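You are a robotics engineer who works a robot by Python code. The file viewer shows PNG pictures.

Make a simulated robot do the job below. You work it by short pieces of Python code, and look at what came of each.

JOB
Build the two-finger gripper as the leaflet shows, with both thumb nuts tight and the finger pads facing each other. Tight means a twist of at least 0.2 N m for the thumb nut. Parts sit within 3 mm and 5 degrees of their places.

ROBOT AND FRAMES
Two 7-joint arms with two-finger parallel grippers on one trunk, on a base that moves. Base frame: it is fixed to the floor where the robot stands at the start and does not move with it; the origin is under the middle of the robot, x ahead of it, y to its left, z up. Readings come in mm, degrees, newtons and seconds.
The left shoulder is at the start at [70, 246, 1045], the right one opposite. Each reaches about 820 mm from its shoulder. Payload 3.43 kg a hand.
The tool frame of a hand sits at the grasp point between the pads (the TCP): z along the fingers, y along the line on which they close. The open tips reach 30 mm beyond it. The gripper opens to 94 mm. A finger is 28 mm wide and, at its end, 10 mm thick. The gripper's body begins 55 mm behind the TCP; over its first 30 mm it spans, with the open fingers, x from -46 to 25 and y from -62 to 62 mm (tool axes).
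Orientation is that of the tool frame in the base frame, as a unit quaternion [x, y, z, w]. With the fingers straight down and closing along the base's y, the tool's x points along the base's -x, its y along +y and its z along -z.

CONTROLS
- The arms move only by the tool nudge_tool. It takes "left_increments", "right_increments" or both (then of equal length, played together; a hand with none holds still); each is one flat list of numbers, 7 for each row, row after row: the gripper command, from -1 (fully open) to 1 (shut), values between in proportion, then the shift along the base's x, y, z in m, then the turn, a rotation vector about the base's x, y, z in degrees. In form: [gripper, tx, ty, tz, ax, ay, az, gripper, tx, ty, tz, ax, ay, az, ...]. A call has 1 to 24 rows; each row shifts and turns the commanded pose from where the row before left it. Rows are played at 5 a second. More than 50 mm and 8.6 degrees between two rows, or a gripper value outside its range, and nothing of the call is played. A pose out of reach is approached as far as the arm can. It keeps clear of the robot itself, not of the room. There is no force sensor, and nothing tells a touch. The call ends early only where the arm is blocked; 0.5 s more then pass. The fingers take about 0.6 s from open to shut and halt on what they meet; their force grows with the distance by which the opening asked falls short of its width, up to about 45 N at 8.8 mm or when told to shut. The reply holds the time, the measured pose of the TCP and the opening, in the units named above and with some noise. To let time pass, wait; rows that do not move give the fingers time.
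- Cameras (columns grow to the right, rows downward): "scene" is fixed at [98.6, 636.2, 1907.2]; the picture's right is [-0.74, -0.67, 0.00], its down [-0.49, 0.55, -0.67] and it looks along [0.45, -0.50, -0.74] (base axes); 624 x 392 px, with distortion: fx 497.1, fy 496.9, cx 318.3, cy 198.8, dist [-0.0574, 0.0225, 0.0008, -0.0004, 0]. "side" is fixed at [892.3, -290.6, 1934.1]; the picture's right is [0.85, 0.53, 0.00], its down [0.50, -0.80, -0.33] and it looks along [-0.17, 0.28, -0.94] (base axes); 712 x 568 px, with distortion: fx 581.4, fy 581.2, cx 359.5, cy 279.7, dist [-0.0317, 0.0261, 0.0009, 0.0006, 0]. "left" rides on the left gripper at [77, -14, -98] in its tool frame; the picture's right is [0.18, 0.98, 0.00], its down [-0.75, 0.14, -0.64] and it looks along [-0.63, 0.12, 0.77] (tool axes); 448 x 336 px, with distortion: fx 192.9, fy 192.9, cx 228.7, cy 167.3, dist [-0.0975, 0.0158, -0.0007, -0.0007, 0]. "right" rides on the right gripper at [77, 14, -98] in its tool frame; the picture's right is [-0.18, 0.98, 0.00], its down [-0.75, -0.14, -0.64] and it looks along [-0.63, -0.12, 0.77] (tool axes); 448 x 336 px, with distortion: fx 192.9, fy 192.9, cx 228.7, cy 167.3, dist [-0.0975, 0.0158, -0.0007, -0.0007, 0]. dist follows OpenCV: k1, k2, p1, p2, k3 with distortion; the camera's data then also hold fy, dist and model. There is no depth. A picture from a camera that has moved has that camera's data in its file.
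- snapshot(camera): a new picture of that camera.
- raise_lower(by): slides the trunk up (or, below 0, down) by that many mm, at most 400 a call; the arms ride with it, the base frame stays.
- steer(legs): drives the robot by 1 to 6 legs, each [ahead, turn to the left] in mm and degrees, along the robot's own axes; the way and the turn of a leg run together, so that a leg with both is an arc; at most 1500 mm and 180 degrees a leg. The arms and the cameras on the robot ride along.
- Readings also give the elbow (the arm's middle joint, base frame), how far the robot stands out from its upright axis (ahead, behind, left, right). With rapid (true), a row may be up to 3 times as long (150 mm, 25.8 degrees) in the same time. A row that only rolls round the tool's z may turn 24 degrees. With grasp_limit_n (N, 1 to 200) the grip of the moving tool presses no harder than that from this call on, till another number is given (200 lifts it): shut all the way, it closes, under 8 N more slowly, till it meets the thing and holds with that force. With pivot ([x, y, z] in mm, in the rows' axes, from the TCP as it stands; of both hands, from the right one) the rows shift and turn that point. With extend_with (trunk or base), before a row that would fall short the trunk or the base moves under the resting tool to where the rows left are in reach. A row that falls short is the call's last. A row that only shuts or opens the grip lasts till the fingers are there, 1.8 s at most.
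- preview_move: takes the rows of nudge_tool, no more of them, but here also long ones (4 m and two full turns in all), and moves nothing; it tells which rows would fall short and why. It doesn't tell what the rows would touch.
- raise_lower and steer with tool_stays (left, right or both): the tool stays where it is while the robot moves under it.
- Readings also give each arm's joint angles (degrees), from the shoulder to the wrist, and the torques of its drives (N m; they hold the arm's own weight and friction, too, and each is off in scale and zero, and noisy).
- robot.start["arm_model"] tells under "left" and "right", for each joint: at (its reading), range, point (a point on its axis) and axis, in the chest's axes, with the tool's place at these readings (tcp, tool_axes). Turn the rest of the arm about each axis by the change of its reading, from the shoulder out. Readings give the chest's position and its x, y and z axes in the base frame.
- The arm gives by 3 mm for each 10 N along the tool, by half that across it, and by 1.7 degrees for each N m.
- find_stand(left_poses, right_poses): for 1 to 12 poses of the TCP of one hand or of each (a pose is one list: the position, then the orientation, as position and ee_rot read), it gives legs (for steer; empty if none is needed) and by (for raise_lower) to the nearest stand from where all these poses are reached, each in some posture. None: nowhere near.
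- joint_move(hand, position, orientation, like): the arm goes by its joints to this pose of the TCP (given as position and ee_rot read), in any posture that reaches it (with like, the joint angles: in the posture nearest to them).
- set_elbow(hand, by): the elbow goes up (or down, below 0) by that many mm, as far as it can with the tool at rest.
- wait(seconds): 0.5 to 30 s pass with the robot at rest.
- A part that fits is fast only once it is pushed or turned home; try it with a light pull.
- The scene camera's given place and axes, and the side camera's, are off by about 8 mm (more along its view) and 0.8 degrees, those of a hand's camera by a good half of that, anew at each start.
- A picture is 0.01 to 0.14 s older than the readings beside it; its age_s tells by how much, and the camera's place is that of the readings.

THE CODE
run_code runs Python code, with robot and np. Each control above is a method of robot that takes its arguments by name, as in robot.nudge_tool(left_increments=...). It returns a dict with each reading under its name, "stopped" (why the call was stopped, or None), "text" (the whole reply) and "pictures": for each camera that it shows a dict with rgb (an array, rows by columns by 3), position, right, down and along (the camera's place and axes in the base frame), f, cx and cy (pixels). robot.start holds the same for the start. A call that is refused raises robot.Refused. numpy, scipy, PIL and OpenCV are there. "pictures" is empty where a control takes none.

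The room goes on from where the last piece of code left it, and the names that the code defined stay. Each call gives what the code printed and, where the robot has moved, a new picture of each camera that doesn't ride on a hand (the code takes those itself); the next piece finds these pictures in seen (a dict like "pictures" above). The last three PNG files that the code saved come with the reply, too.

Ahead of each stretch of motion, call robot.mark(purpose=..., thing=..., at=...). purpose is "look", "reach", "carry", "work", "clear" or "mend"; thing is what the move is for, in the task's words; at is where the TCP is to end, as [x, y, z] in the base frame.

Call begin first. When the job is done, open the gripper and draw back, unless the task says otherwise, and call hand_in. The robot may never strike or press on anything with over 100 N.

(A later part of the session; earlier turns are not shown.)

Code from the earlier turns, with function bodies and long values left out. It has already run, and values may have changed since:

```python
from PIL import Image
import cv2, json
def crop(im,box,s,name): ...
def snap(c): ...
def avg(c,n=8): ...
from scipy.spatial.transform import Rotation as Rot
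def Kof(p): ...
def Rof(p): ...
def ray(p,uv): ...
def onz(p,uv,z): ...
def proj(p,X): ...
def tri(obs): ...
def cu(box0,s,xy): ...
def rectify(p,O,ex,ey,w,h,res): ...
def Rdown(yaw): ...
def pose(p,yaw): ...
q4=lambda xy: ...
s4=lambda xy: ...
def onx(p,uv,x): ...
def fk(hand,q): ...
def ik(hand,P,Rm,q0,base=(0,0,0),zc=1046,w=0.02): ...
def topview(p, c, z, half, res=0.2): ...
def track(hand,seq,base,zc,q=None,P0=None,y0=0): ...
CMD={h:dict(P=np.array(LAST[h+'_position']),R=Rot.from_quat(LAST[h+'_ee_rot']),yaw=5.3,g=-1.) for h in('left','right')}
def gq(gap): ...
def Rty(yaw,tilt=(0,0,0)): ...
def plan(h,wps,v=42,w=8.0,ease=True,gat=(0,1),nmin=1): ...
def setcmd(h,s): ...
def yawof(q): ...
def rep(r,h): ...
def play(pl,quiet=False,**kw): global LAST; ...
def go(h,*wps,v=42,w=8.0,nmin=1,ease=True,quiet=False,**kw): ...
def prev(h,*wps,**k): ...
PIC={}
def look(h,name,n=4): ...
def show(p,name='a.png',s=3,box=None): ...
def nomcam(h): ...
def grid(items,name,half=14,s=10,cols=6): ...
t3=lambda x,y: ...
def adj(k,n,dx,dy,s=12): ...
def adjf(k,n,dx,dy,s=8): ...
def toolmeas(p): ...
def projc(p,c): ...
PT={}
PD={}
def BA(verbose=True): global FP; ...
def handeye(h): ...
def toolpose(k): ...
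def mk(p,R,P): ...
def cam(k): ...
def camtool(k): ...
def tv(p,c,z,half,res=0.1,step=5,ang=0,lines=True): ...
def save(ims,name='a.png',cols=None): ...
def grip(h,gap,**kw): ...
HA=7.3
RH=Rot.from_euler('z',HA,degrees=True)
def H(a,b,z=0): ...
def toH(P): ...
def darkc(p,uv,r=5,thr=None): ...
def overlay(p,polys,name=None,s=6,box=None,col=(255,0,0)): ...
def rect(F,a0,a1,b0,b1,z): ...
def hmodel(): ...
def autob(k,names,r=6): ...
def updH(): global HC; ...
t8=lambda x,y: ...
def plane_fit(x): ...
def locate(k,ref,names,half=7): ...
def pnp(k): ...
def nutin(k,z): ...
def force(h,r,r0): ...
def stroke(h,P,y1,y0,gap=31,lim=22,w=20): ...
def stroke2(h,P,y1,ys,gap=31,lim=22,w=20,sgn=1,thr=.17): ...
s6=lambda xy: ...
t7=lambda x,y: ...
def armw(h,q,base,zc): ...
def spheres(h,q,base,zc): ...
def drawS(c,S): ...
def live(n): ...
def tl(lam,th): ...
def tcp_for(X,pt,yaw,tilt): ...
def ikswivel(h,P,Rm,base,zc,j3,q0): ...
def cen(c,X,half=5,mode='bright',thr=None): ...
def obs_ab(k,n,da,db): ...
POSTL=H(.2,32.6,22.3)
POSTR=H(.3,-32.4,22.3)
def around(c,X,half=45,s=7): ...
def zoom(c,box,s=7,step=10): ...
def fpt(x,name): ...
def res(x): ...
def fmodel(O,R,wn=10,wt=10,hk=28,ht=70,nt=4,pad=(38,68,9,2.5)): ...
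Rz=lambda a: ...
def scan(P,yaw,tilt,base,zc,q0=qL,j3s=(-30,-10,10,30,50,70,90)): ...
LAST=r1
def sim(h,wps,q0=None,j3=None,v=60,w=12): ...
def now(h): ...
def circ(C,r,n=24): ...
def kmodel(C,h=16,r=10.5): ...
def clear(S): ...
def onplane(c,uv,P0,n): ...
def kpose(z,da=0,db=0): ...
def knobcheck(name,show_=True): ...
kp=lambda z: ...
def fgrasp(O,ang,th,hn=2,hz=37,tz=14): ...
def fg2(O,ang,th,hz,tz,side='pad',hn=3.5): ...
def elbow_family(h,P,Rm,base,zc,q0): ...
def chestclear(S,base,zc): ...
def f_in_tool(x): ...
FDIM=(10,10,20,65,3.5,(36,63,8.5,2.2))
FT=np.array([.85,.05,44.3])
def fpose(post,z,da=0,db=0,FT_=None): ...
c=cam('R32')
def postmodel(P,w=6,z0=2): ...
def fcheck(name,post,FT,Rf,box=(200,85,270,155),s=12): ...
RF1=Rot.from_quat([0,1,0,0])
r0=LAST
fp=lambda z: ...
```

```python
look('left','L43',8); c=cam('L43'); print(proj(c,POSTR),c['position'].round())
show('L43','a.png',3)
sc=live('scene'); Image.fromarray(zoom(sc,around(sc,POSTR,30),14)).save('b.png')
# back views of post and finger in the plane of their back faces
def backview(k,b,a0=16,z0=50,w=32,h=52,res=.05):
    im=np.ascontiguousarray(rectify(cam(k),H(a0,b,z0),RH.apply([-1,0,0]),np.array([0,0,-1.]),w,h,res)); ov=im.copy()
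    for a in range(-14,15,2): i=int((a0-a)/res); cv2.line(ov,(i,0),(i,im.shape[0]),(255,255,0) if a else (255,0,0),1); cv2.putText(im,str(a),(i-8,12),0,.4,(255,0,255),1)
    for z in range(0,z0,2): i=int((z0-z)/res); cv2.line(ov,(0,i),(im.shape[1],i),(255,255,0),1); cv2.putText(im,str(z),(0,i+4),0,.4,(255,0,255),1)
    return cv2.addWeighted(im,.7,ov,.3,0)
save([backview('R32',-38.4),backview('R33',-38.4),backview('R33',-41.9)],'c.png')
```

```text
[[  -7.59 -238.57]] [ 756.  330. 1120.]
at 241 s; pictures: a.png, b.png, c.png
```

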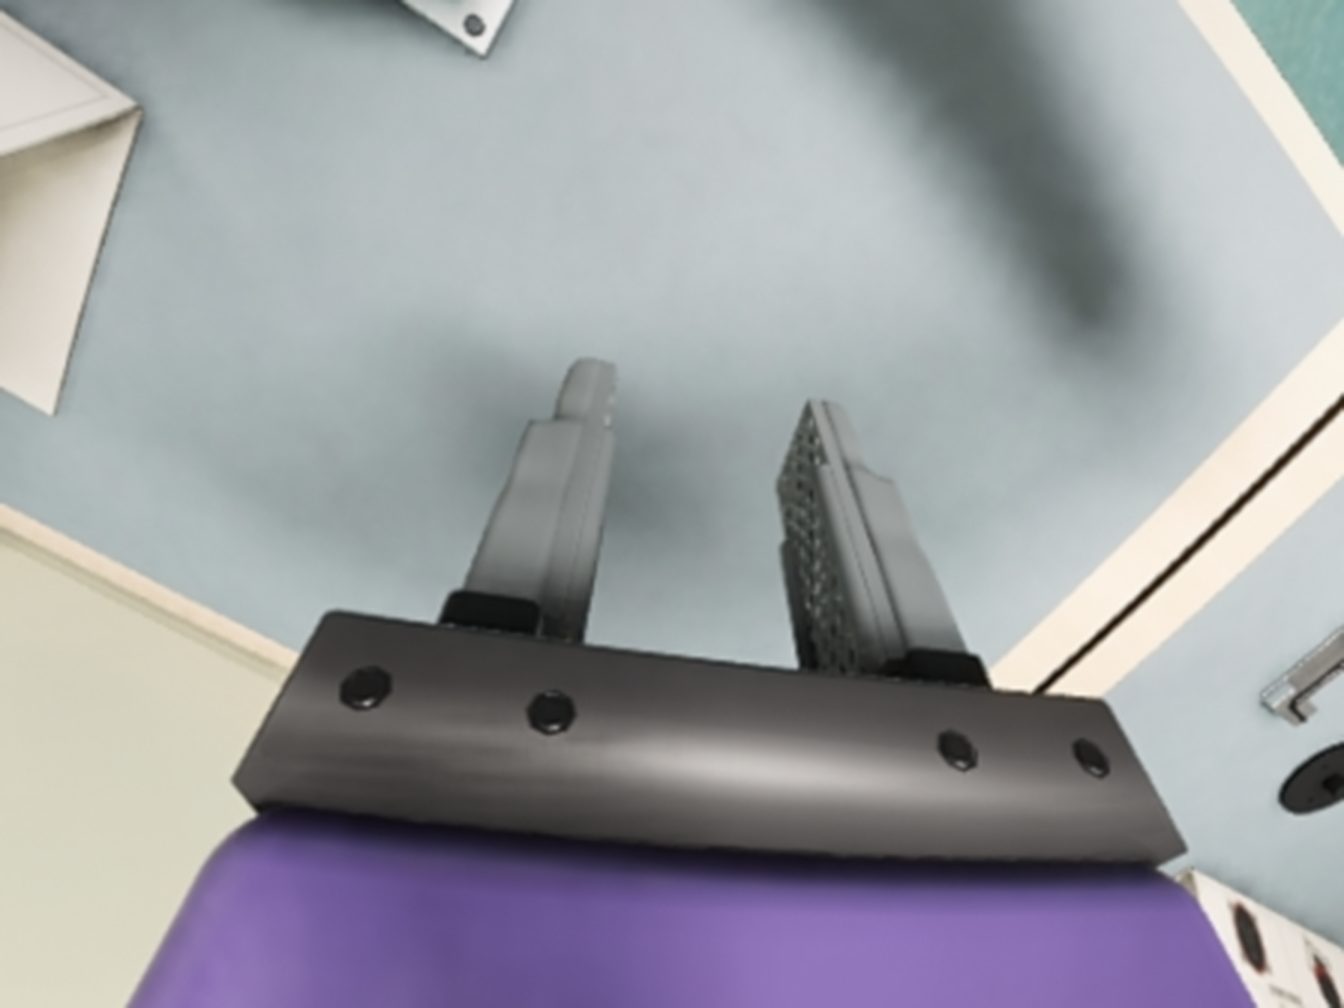

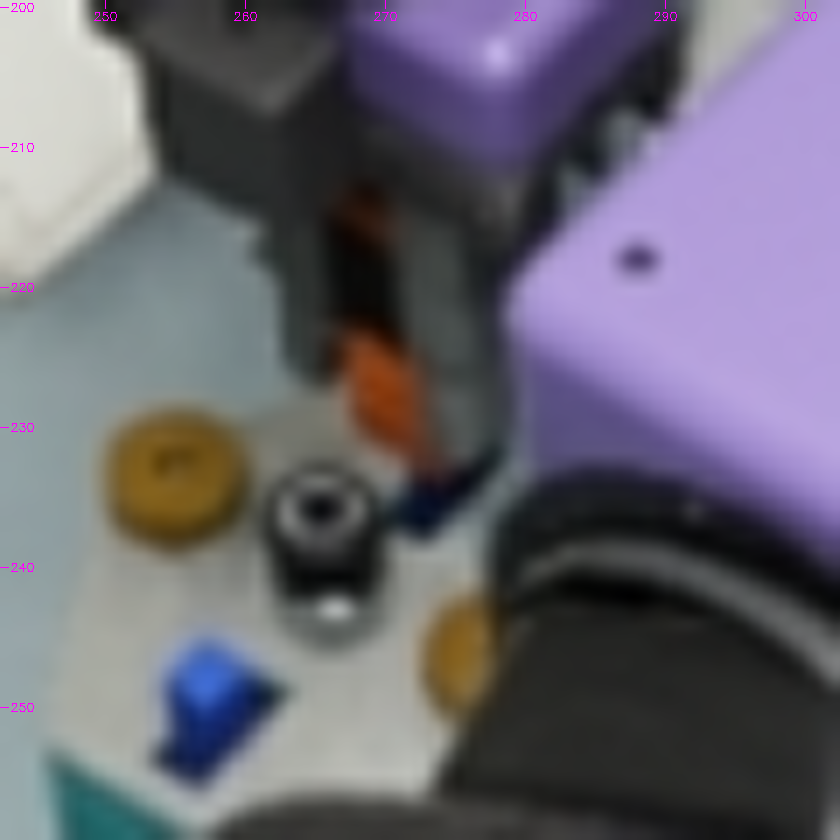

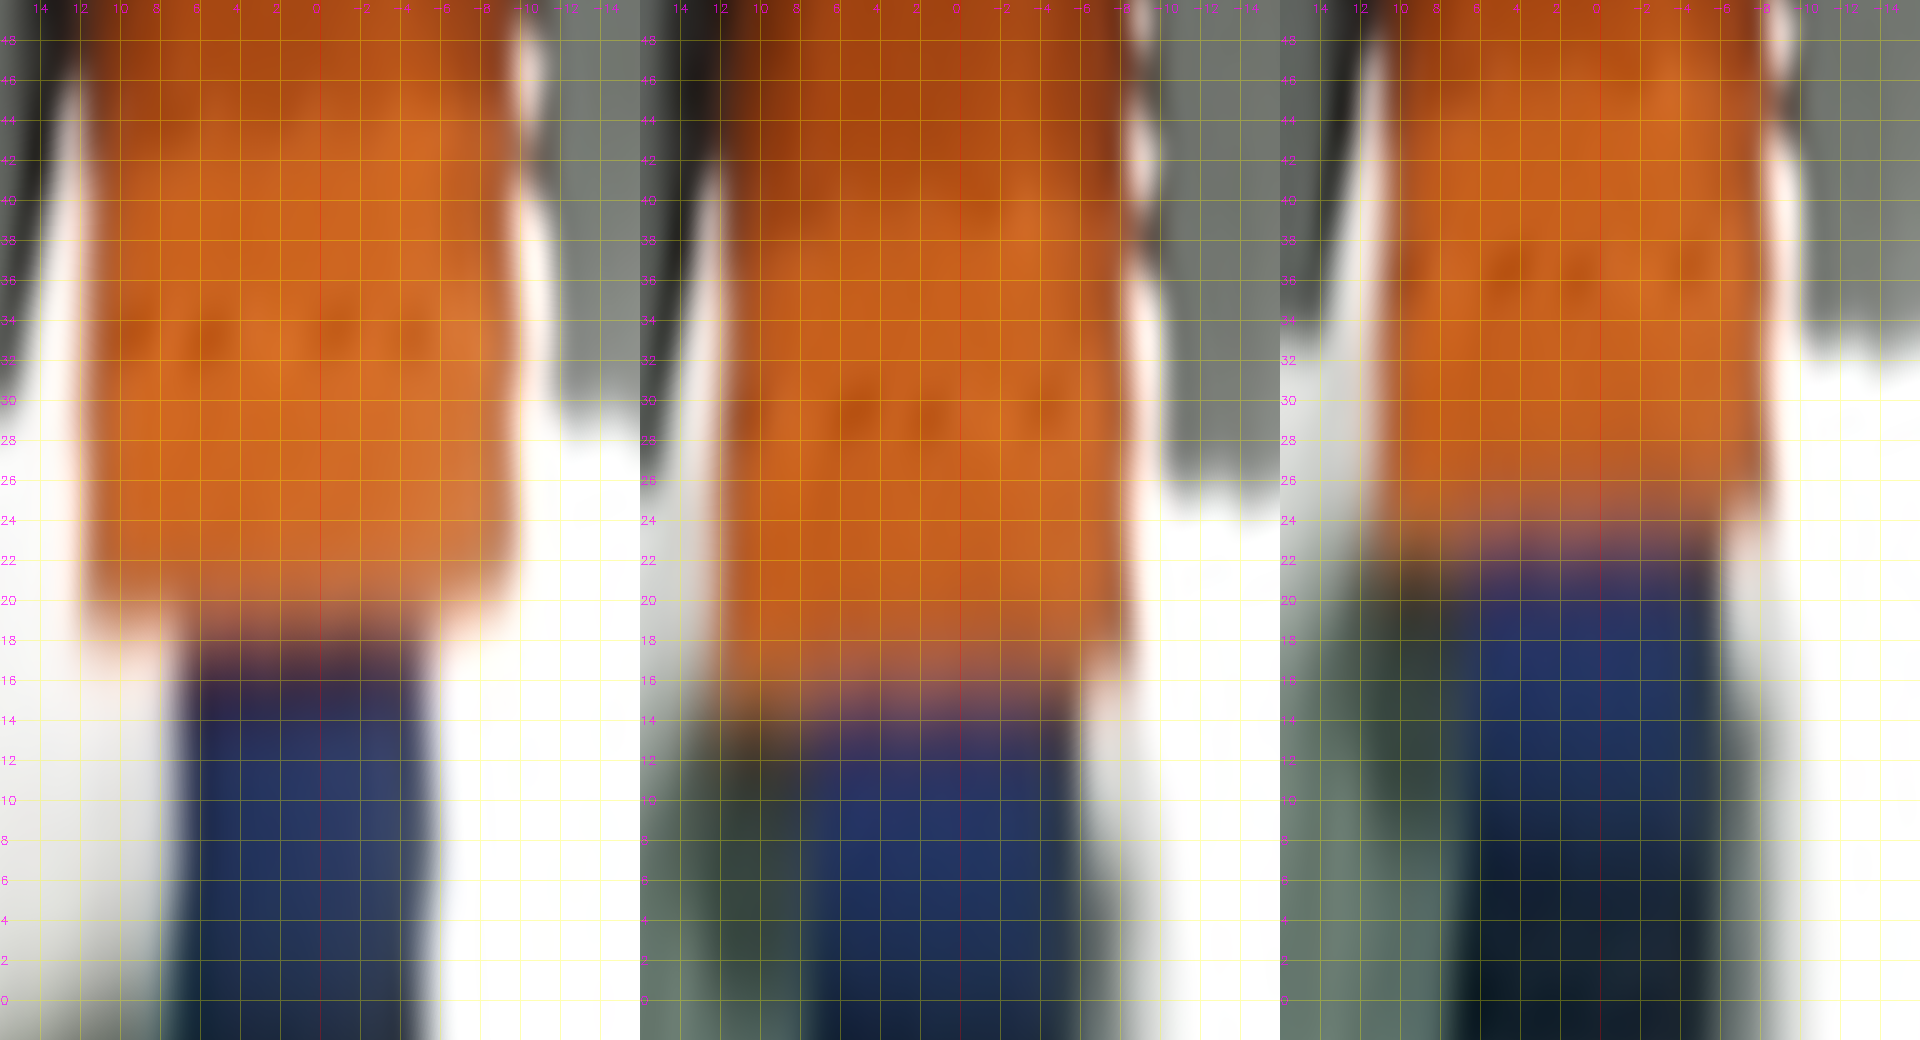

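```python
ks=['R24','R25','R27','L39','L42','R18']
for k in ks: print(k,toH(cam(k)['position']).round())
def pm(P,w=6,zt=22.3,ch=1):
    X=toH(P); sq=lambda z,w:[H(X[0]+a*w,X[1]+b*w,z) for a,b in((1,1),(1,-1),(-1,-1),(-1,1),(1,1))]
    return [sq(zt-ch,w),sq(zt,w-ch),sq(4.3,w)]
for nm,post in (('a.png',POSTR),('b.png',POSTL)):
    ims=[]
    for k in ks:
        c=cam(k); b=around(c,post-[0,0,7],22); c2=dict(c); c2['rgb']=(255*(c['rgb']/255.)**.6).astype(np.uint8); ims.append(overlay(c2,pm(post),None,14,b))
    save(ims,nm,3)
```

```text
R24 [  2.  66. 140.]
R25 [-35.  12. 133.]
R27 [-32.  28. 179.]
L39 [ 12. -15. 187.]
L42 [ 11. -17. 172.]
R18 [ 56.  72. 152.]
at 241 s; pictures: a.png, b.png
```

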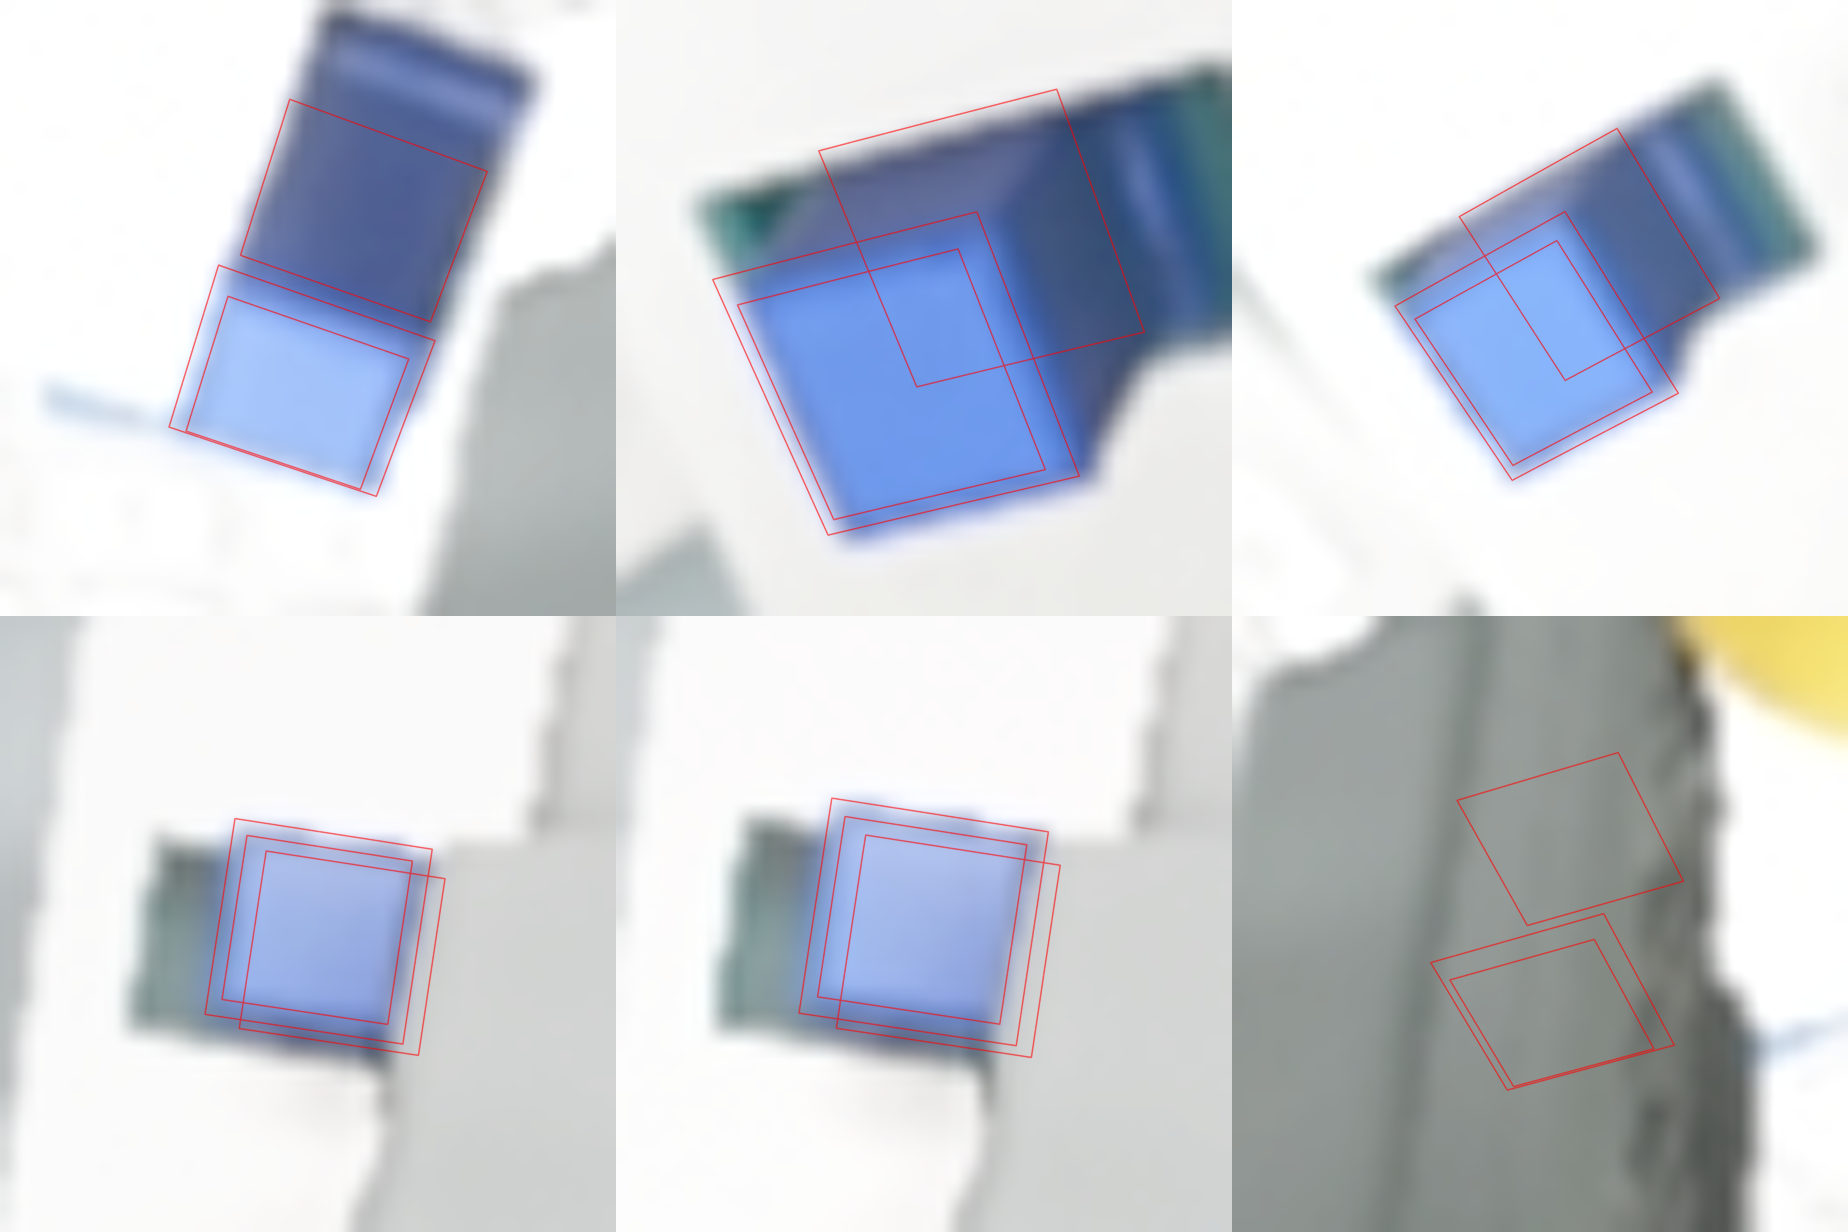

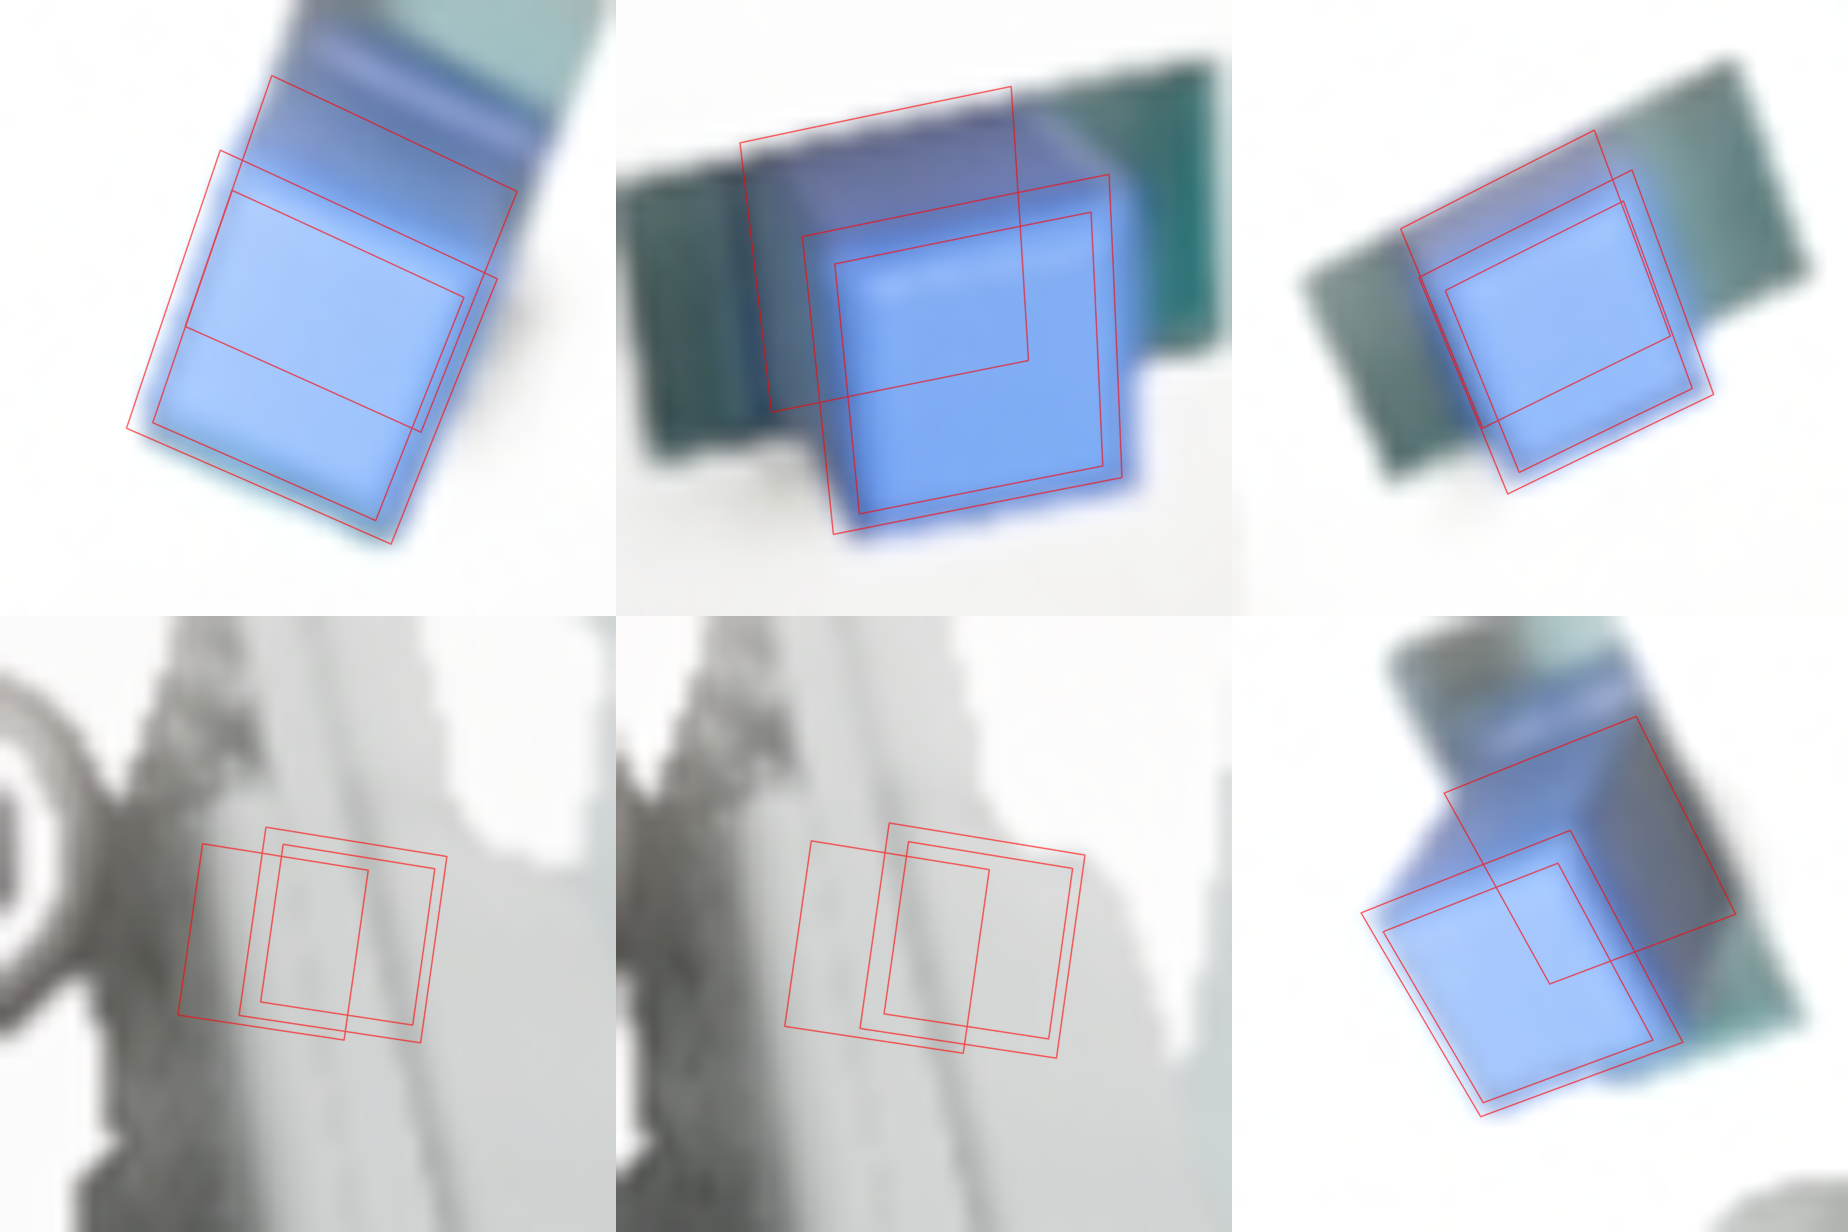

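```python
robot.mark(purpose='mend',thing='finger',at=fpose(POSTR,5).round().tolist())
FT=np.array([.3,-.15,45.7])
fp=lambda z,da=0,db=0: fpose(POSTR,z+.4,-.1+da,2.9+db)
print(toH(fp(23.6))-toH(CMD['right']['P']))
go('right',(CMD['right']['P']+[0,0,6.5],97.3),(fp(23.6),97.3),v=5)
print('force',force('right',LAST,r0).round(1))
look('right','R34',6); locate('R34','R32',['bFR','bNR'],half=6); e=fcheck('R34',POSTR,FT,RF1)
save([backview('R34',-38.4),backview('R34',-42.4)],'c.png')
```

```text
[-0.85 -1.05  7.  ]
right t 242.0 cmd [718.  122.9 957.6] 97.3 err [-0.1 -1.  -1. ] [-0.1 -0.1  0.1] gap 21.1 q [125.7, 7.4, 86.6, 119.1, -31.2, -89.4, 40.6] tq [10.14, 4.4, 6.86, -3.7, 0.06, 0.0, 0.11] 
force [ 0.5  1.  -0.5  0. ]
R34 finger base - post [ 0.51  1.51 22.63] rot err (H) [-0.07 -0.1   0.08] true-cmd [ 0.7  -1.25 -1.37]
at 242 s; pictures: scene, side, a.png, c.png
```

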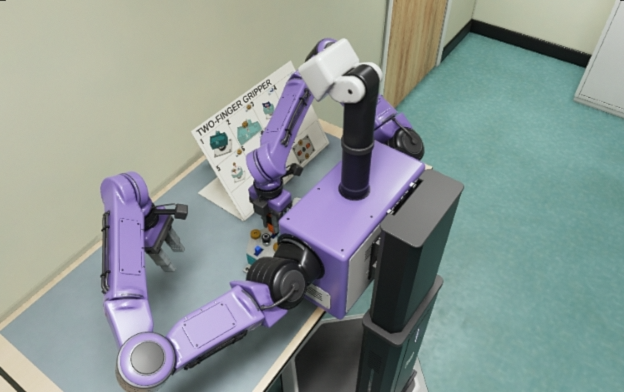

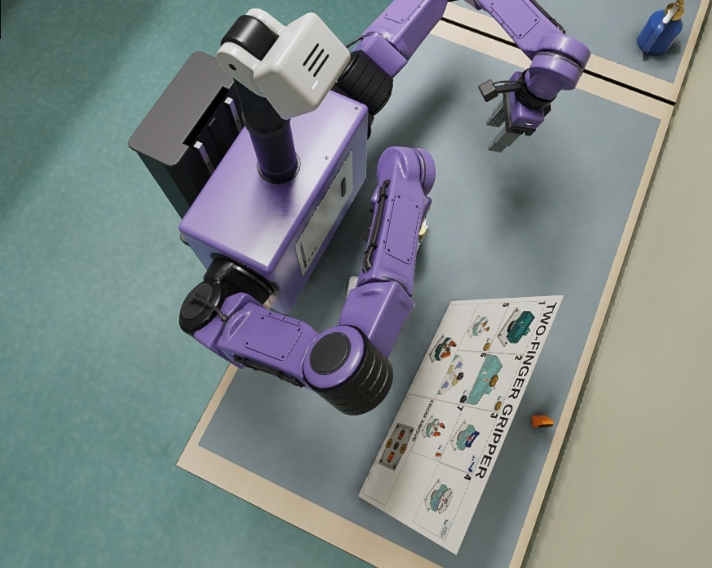

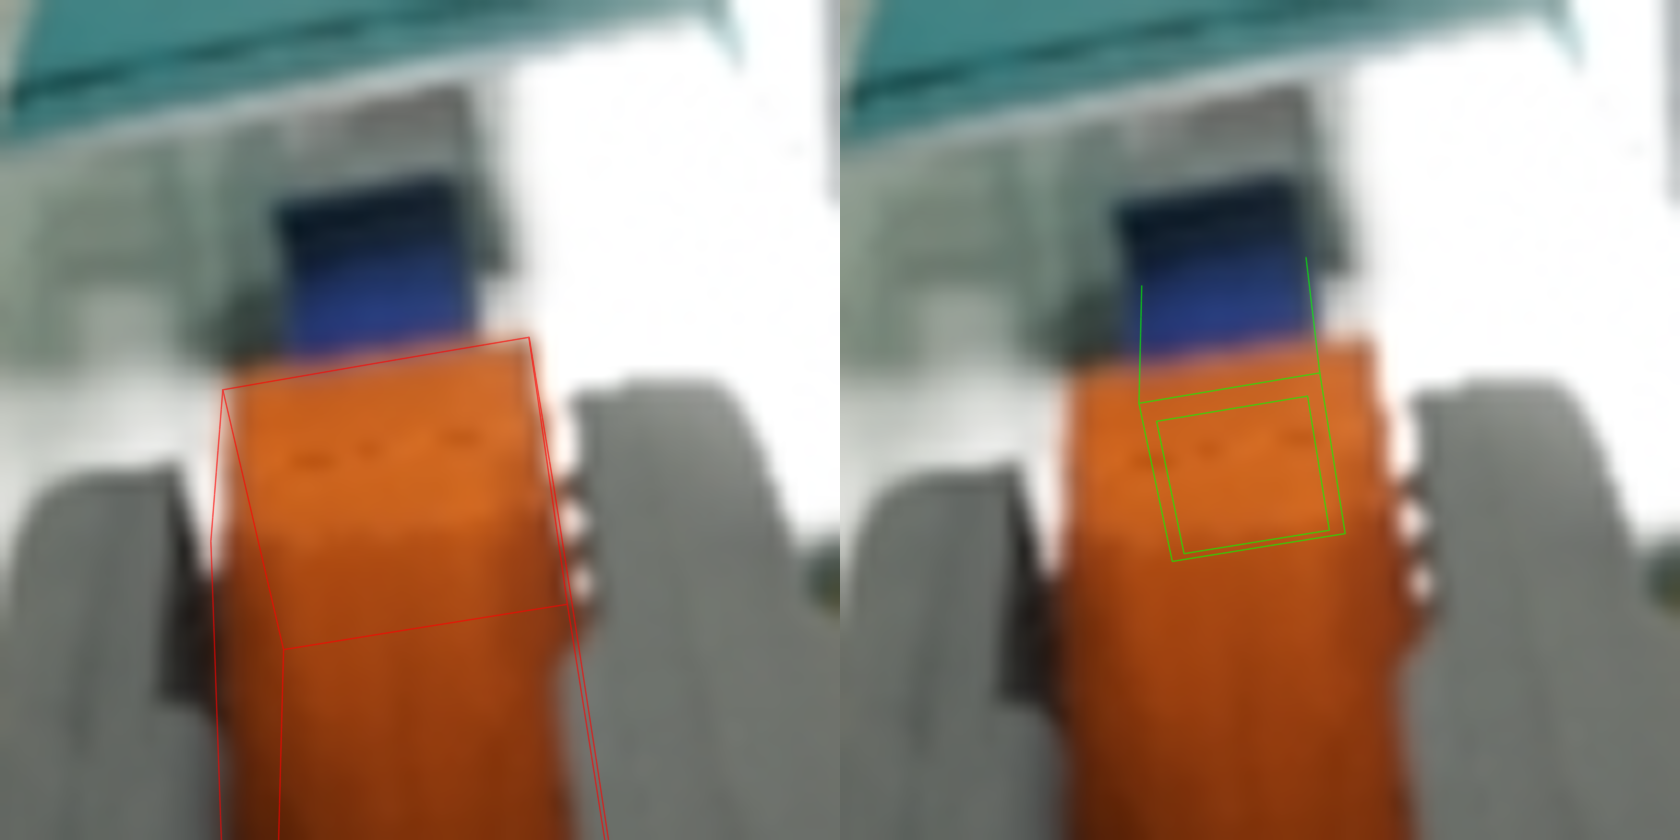

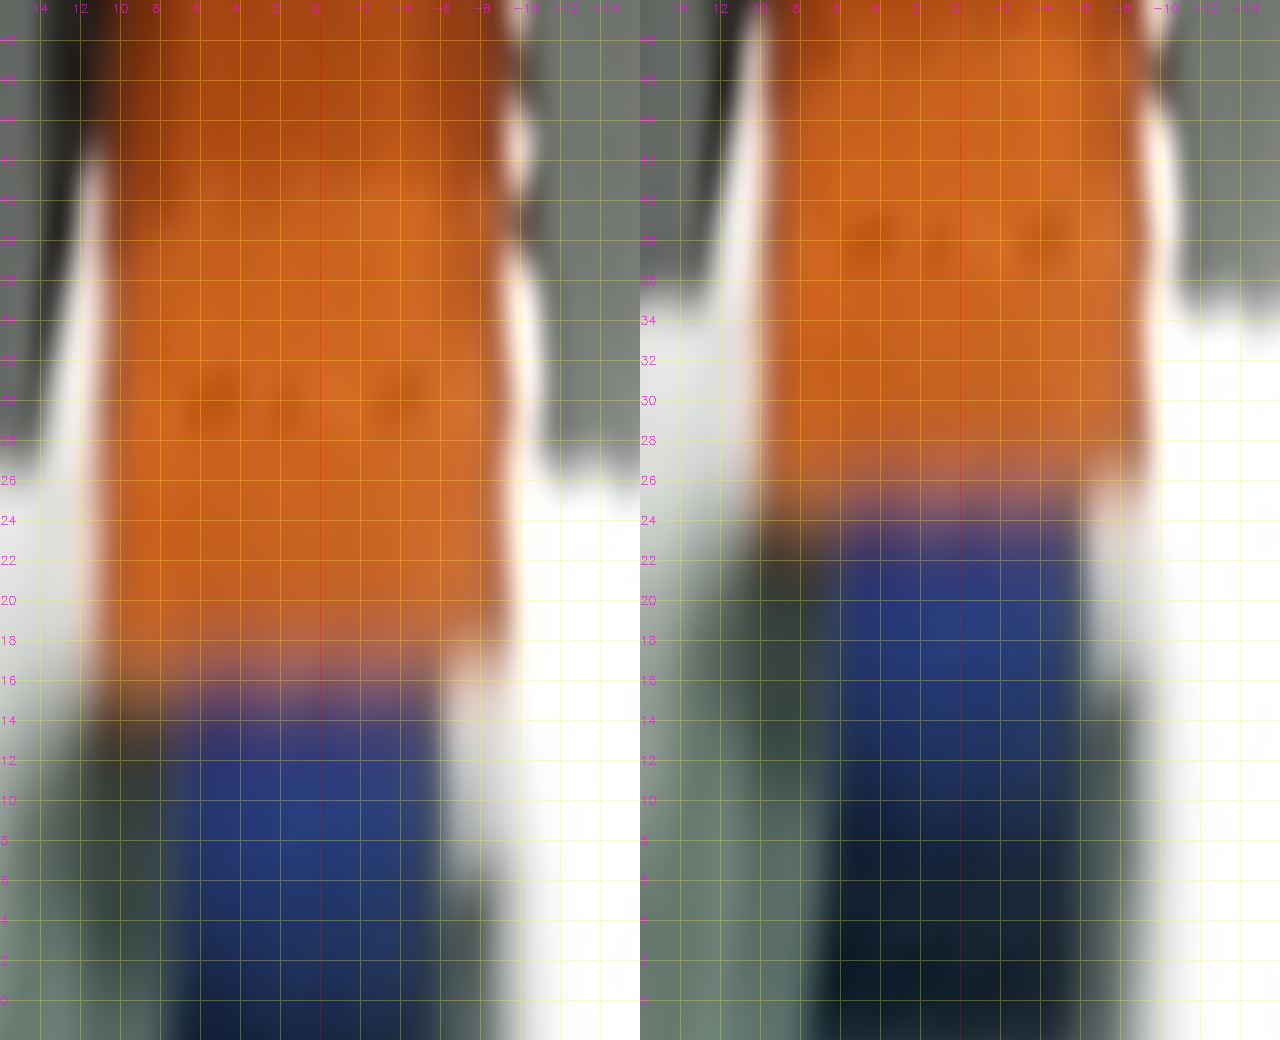

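```python
r0=LAST
go('right',(fp(23.9,0,-1.2),97.3),(fp(20.8,0,-1.2),97.3),v=1.6,ease=False)
print('force',force('right',LAST,r0).round(1))
look('right','R35',6); locate('R35','R32',['bFR','bNR'],half=6); e=fcheck('R35',POSTR,FT,RF1)
save([backview('R35',-38.4),backview('R35',-42.4)],'c.png')
```

```text
right t 243.0 cmd [718.1 121.7 954.8] 97.3 err [ 1.7 -2.3  0.5] [-0.1 -0.1  0.1] gap 21.1 q [125.6, 7.7, 86.3, 119.6, -31.6, -89.2, 40.5] tq [9.55, 4.23, 6.48, -3.57, -0.08, 0.1, 0.13] 
force [-0.4 -1.1  2.1  0. ]
R35 finger base - post [ 0.87 -0.89 20.95] rot err (H) [-0.1  -0.12  0.04] true-cmd [ 1.18 -2.39 -0.25]
at 243 s; pictures: scene, side, a.png, c.png
```

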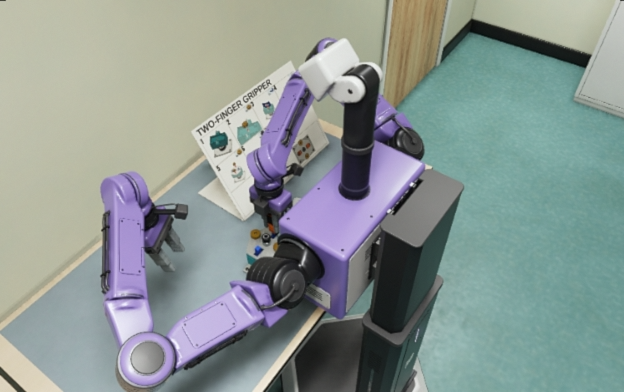

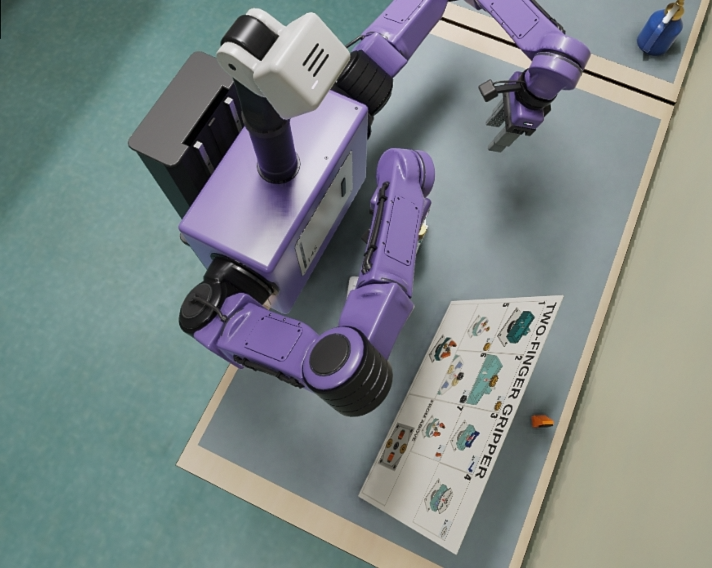

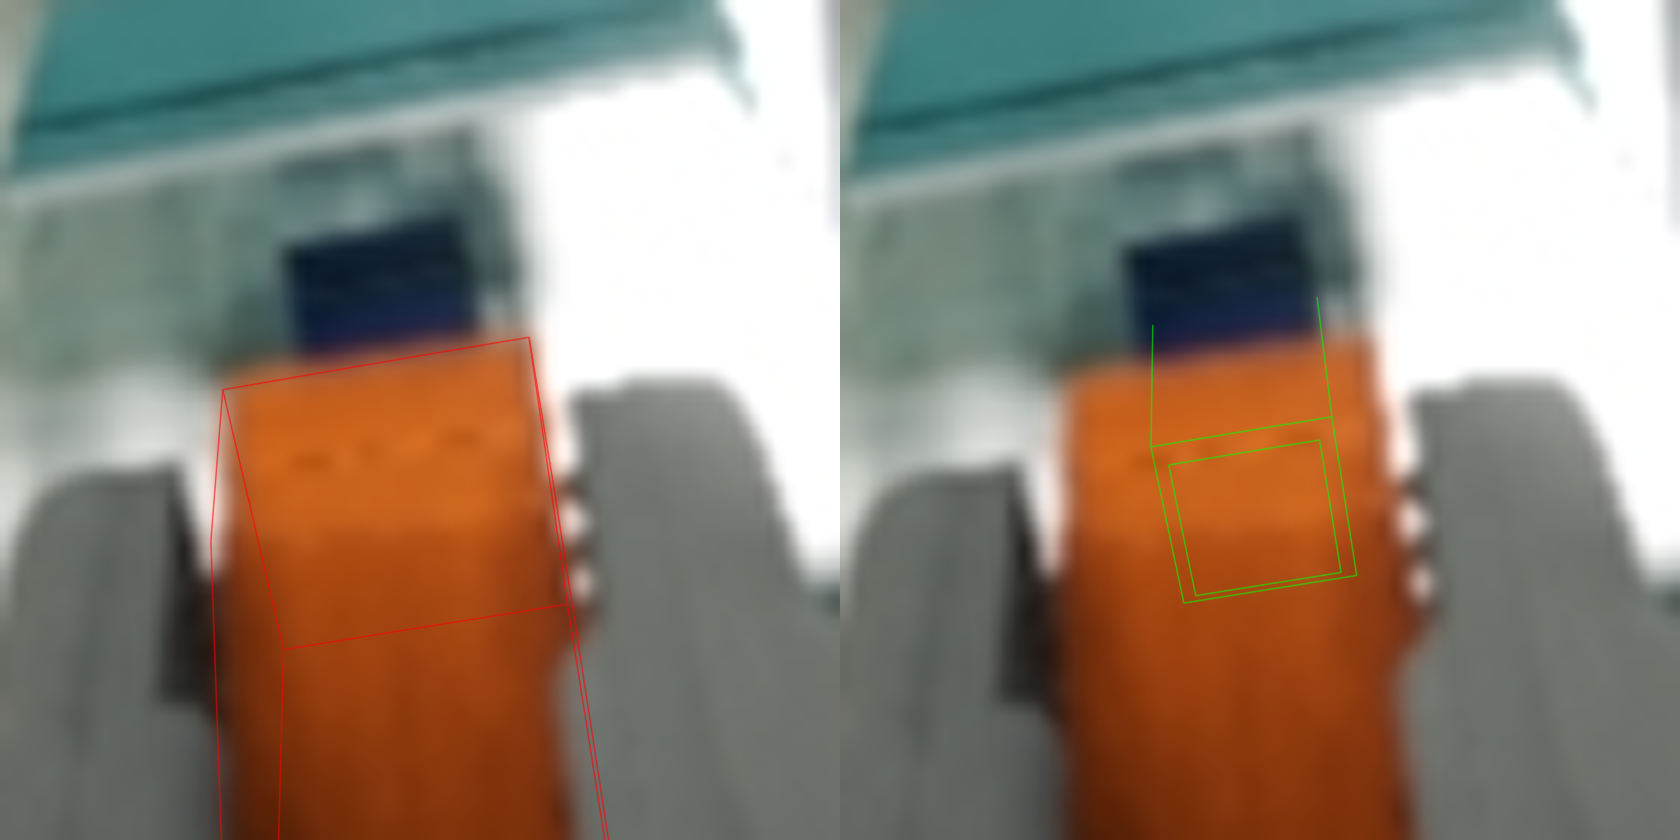

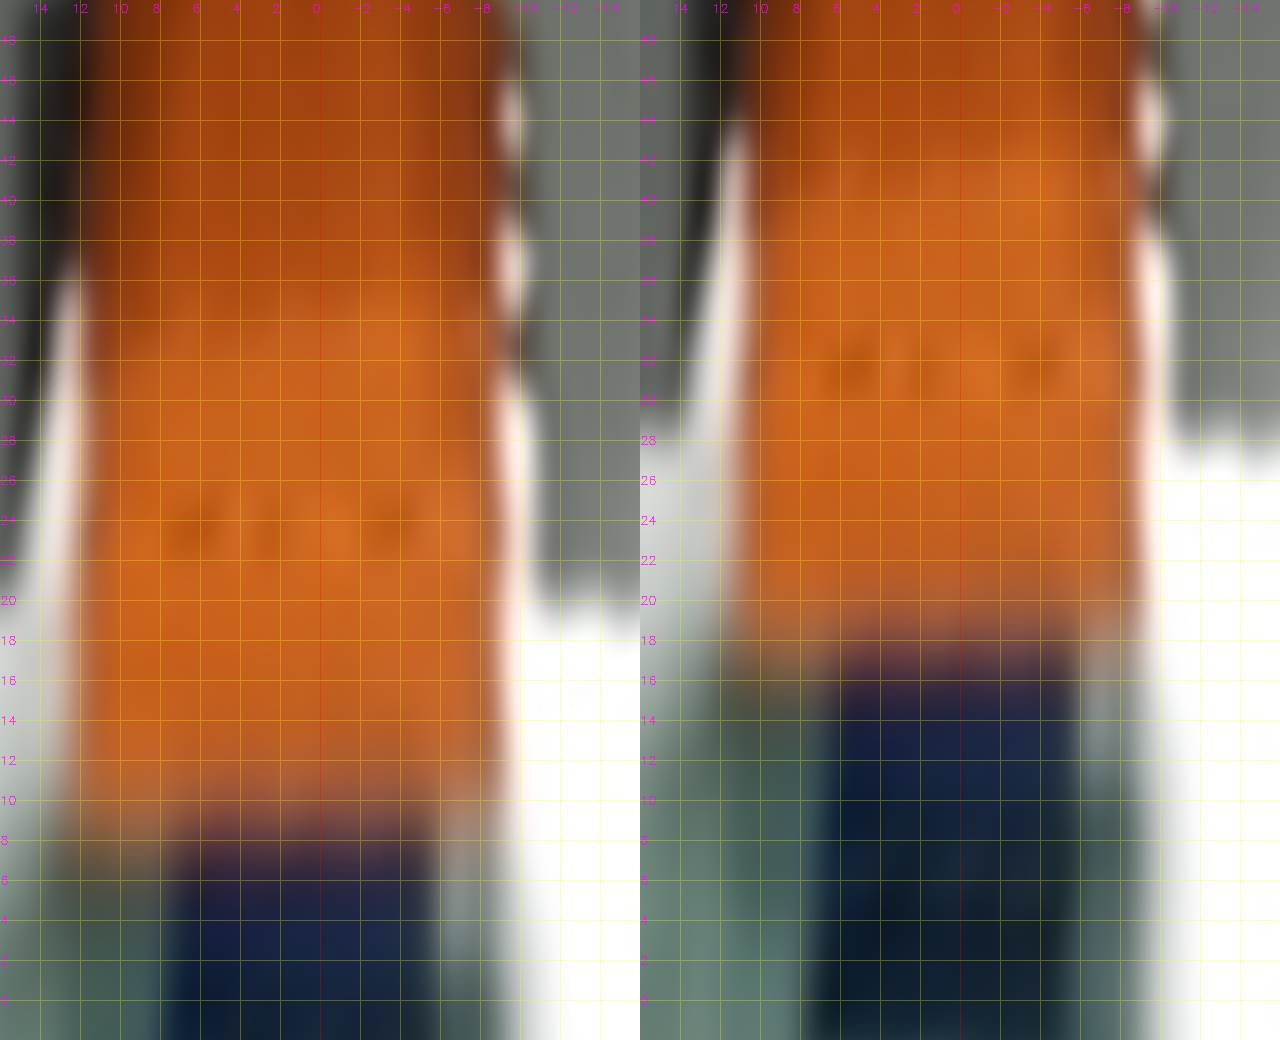

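```python
robot.mark(purpose='work',thing='finger',at=fpose(POSTR,5).round().tolist())
go('right',(fp(10,-.4,-.7),97.3),v=4)
print('force',force('right',LAST,r0).round(1))
look('right','R36',6); locate('R36','R32',['bFR','bNR'],half=6); e=fcheck('R36',POSTR,FT,RF1)
```

```text
right t 244.2 cmd [717.7 122.2 944. ] 97.3 err [ 0.8 -3.1 -0.7] [-0.1 -0.1  0.1] gap 21.1 q [124.3, 7.2, 85.7, 120.1, -33.8, -88.3, 41.2] tq [9.61, 3.44, 6.58, -3.36, 0.07, 0.08, 0.1] 
force [ 0.4 -0.8  2.3 -0. ]
R36 finger base - post [ 0.02 -0.15 10.  ] rot err (H) [-0.05 -0.09  0.12] true-cmd [ 0.74 -2.23 -0.4 ]
at 244 s; pictures: scene, side, a.png
```

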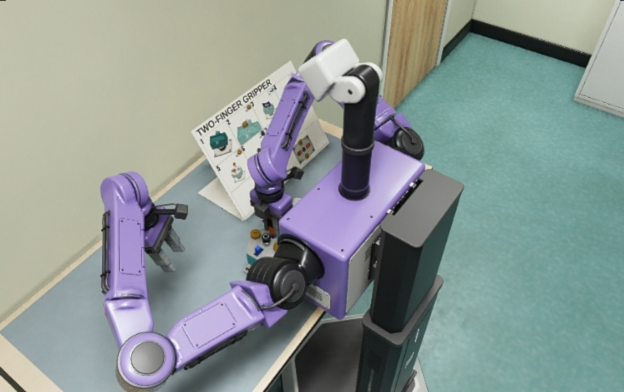

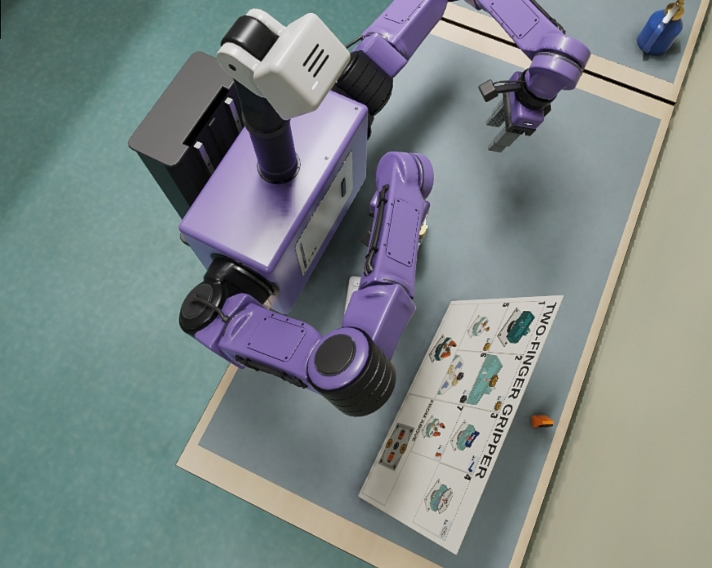

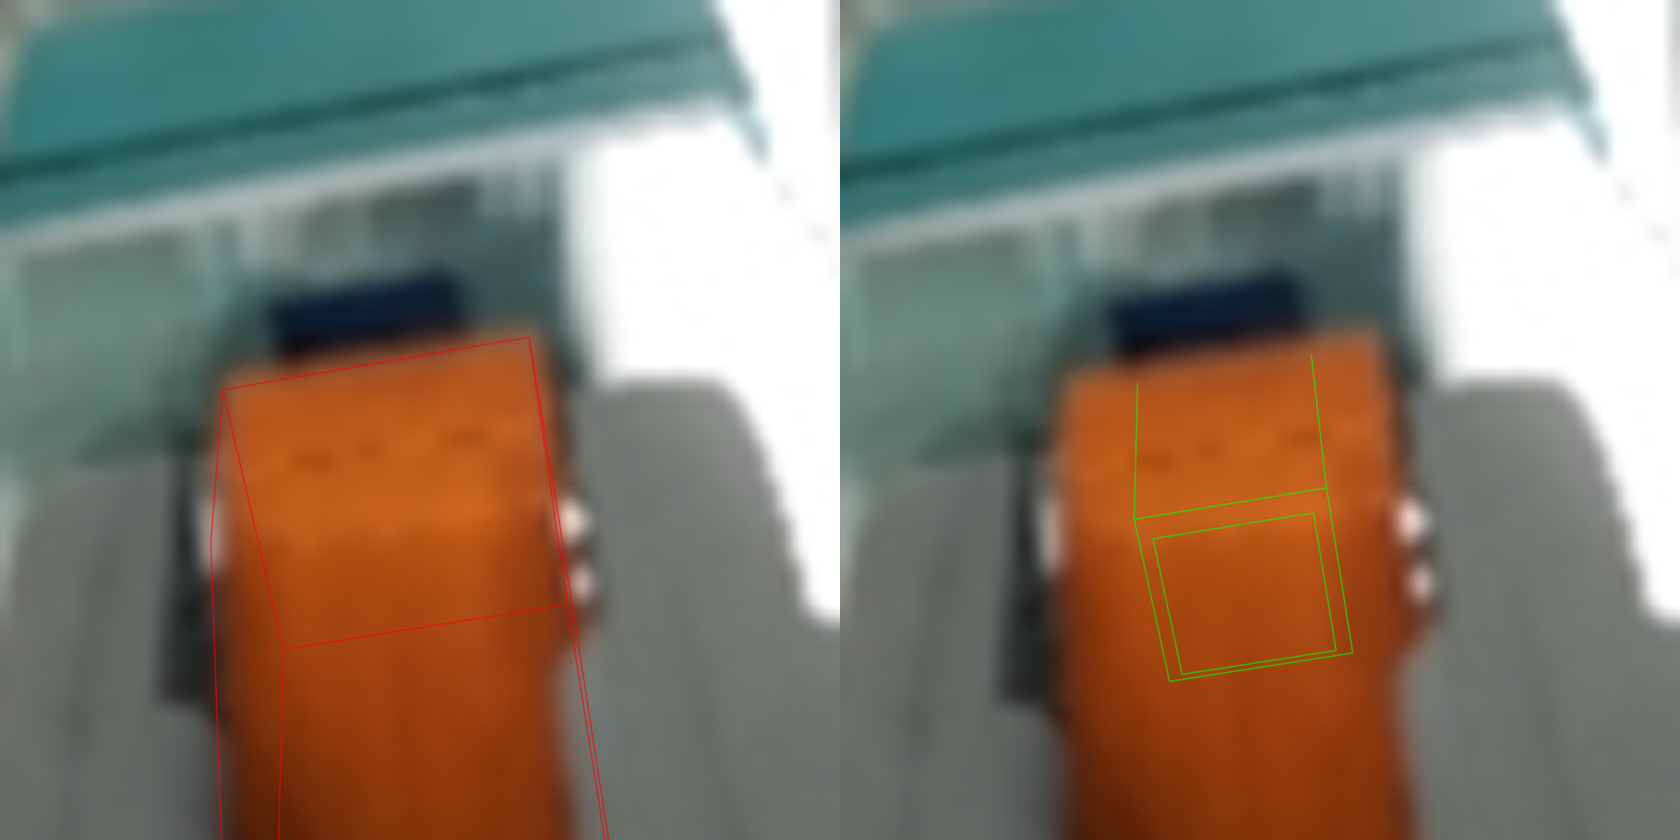

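```python
go('right',(fp(1.5,-.4,-.7),97.3),v=3.5)
print('force',force('right',LAST,r0).round(1))
look('right','R37',6); locate('R37','R32',['bFR','bNR'],half=6); e=fcheck('R37',POSTR,FT,RF1)
```

```text
right t 245.2 cmd [717.7 122.2 935.5] 97.3 err [ 0.9 -3.3  7.8] [0.1 0.1 0.1] gap 21.1 q [124.2, 7.3, 85.5, 120.1, -34.0, -88.0, 40.9] tq [6.17, -0.11, 1.36, -0.68, -0.05, 0.52, 0.12] 
force [ 0.5 -4.  22.6  0. ]
R37 finger base - post [ 0.16 -0.09  9.94] rot err (H) [ 0.2  -0.04  0.03] true-cmd [ 0.93 -2.36  8.04]
at 245 s; pictures: scene, side, a.png
```

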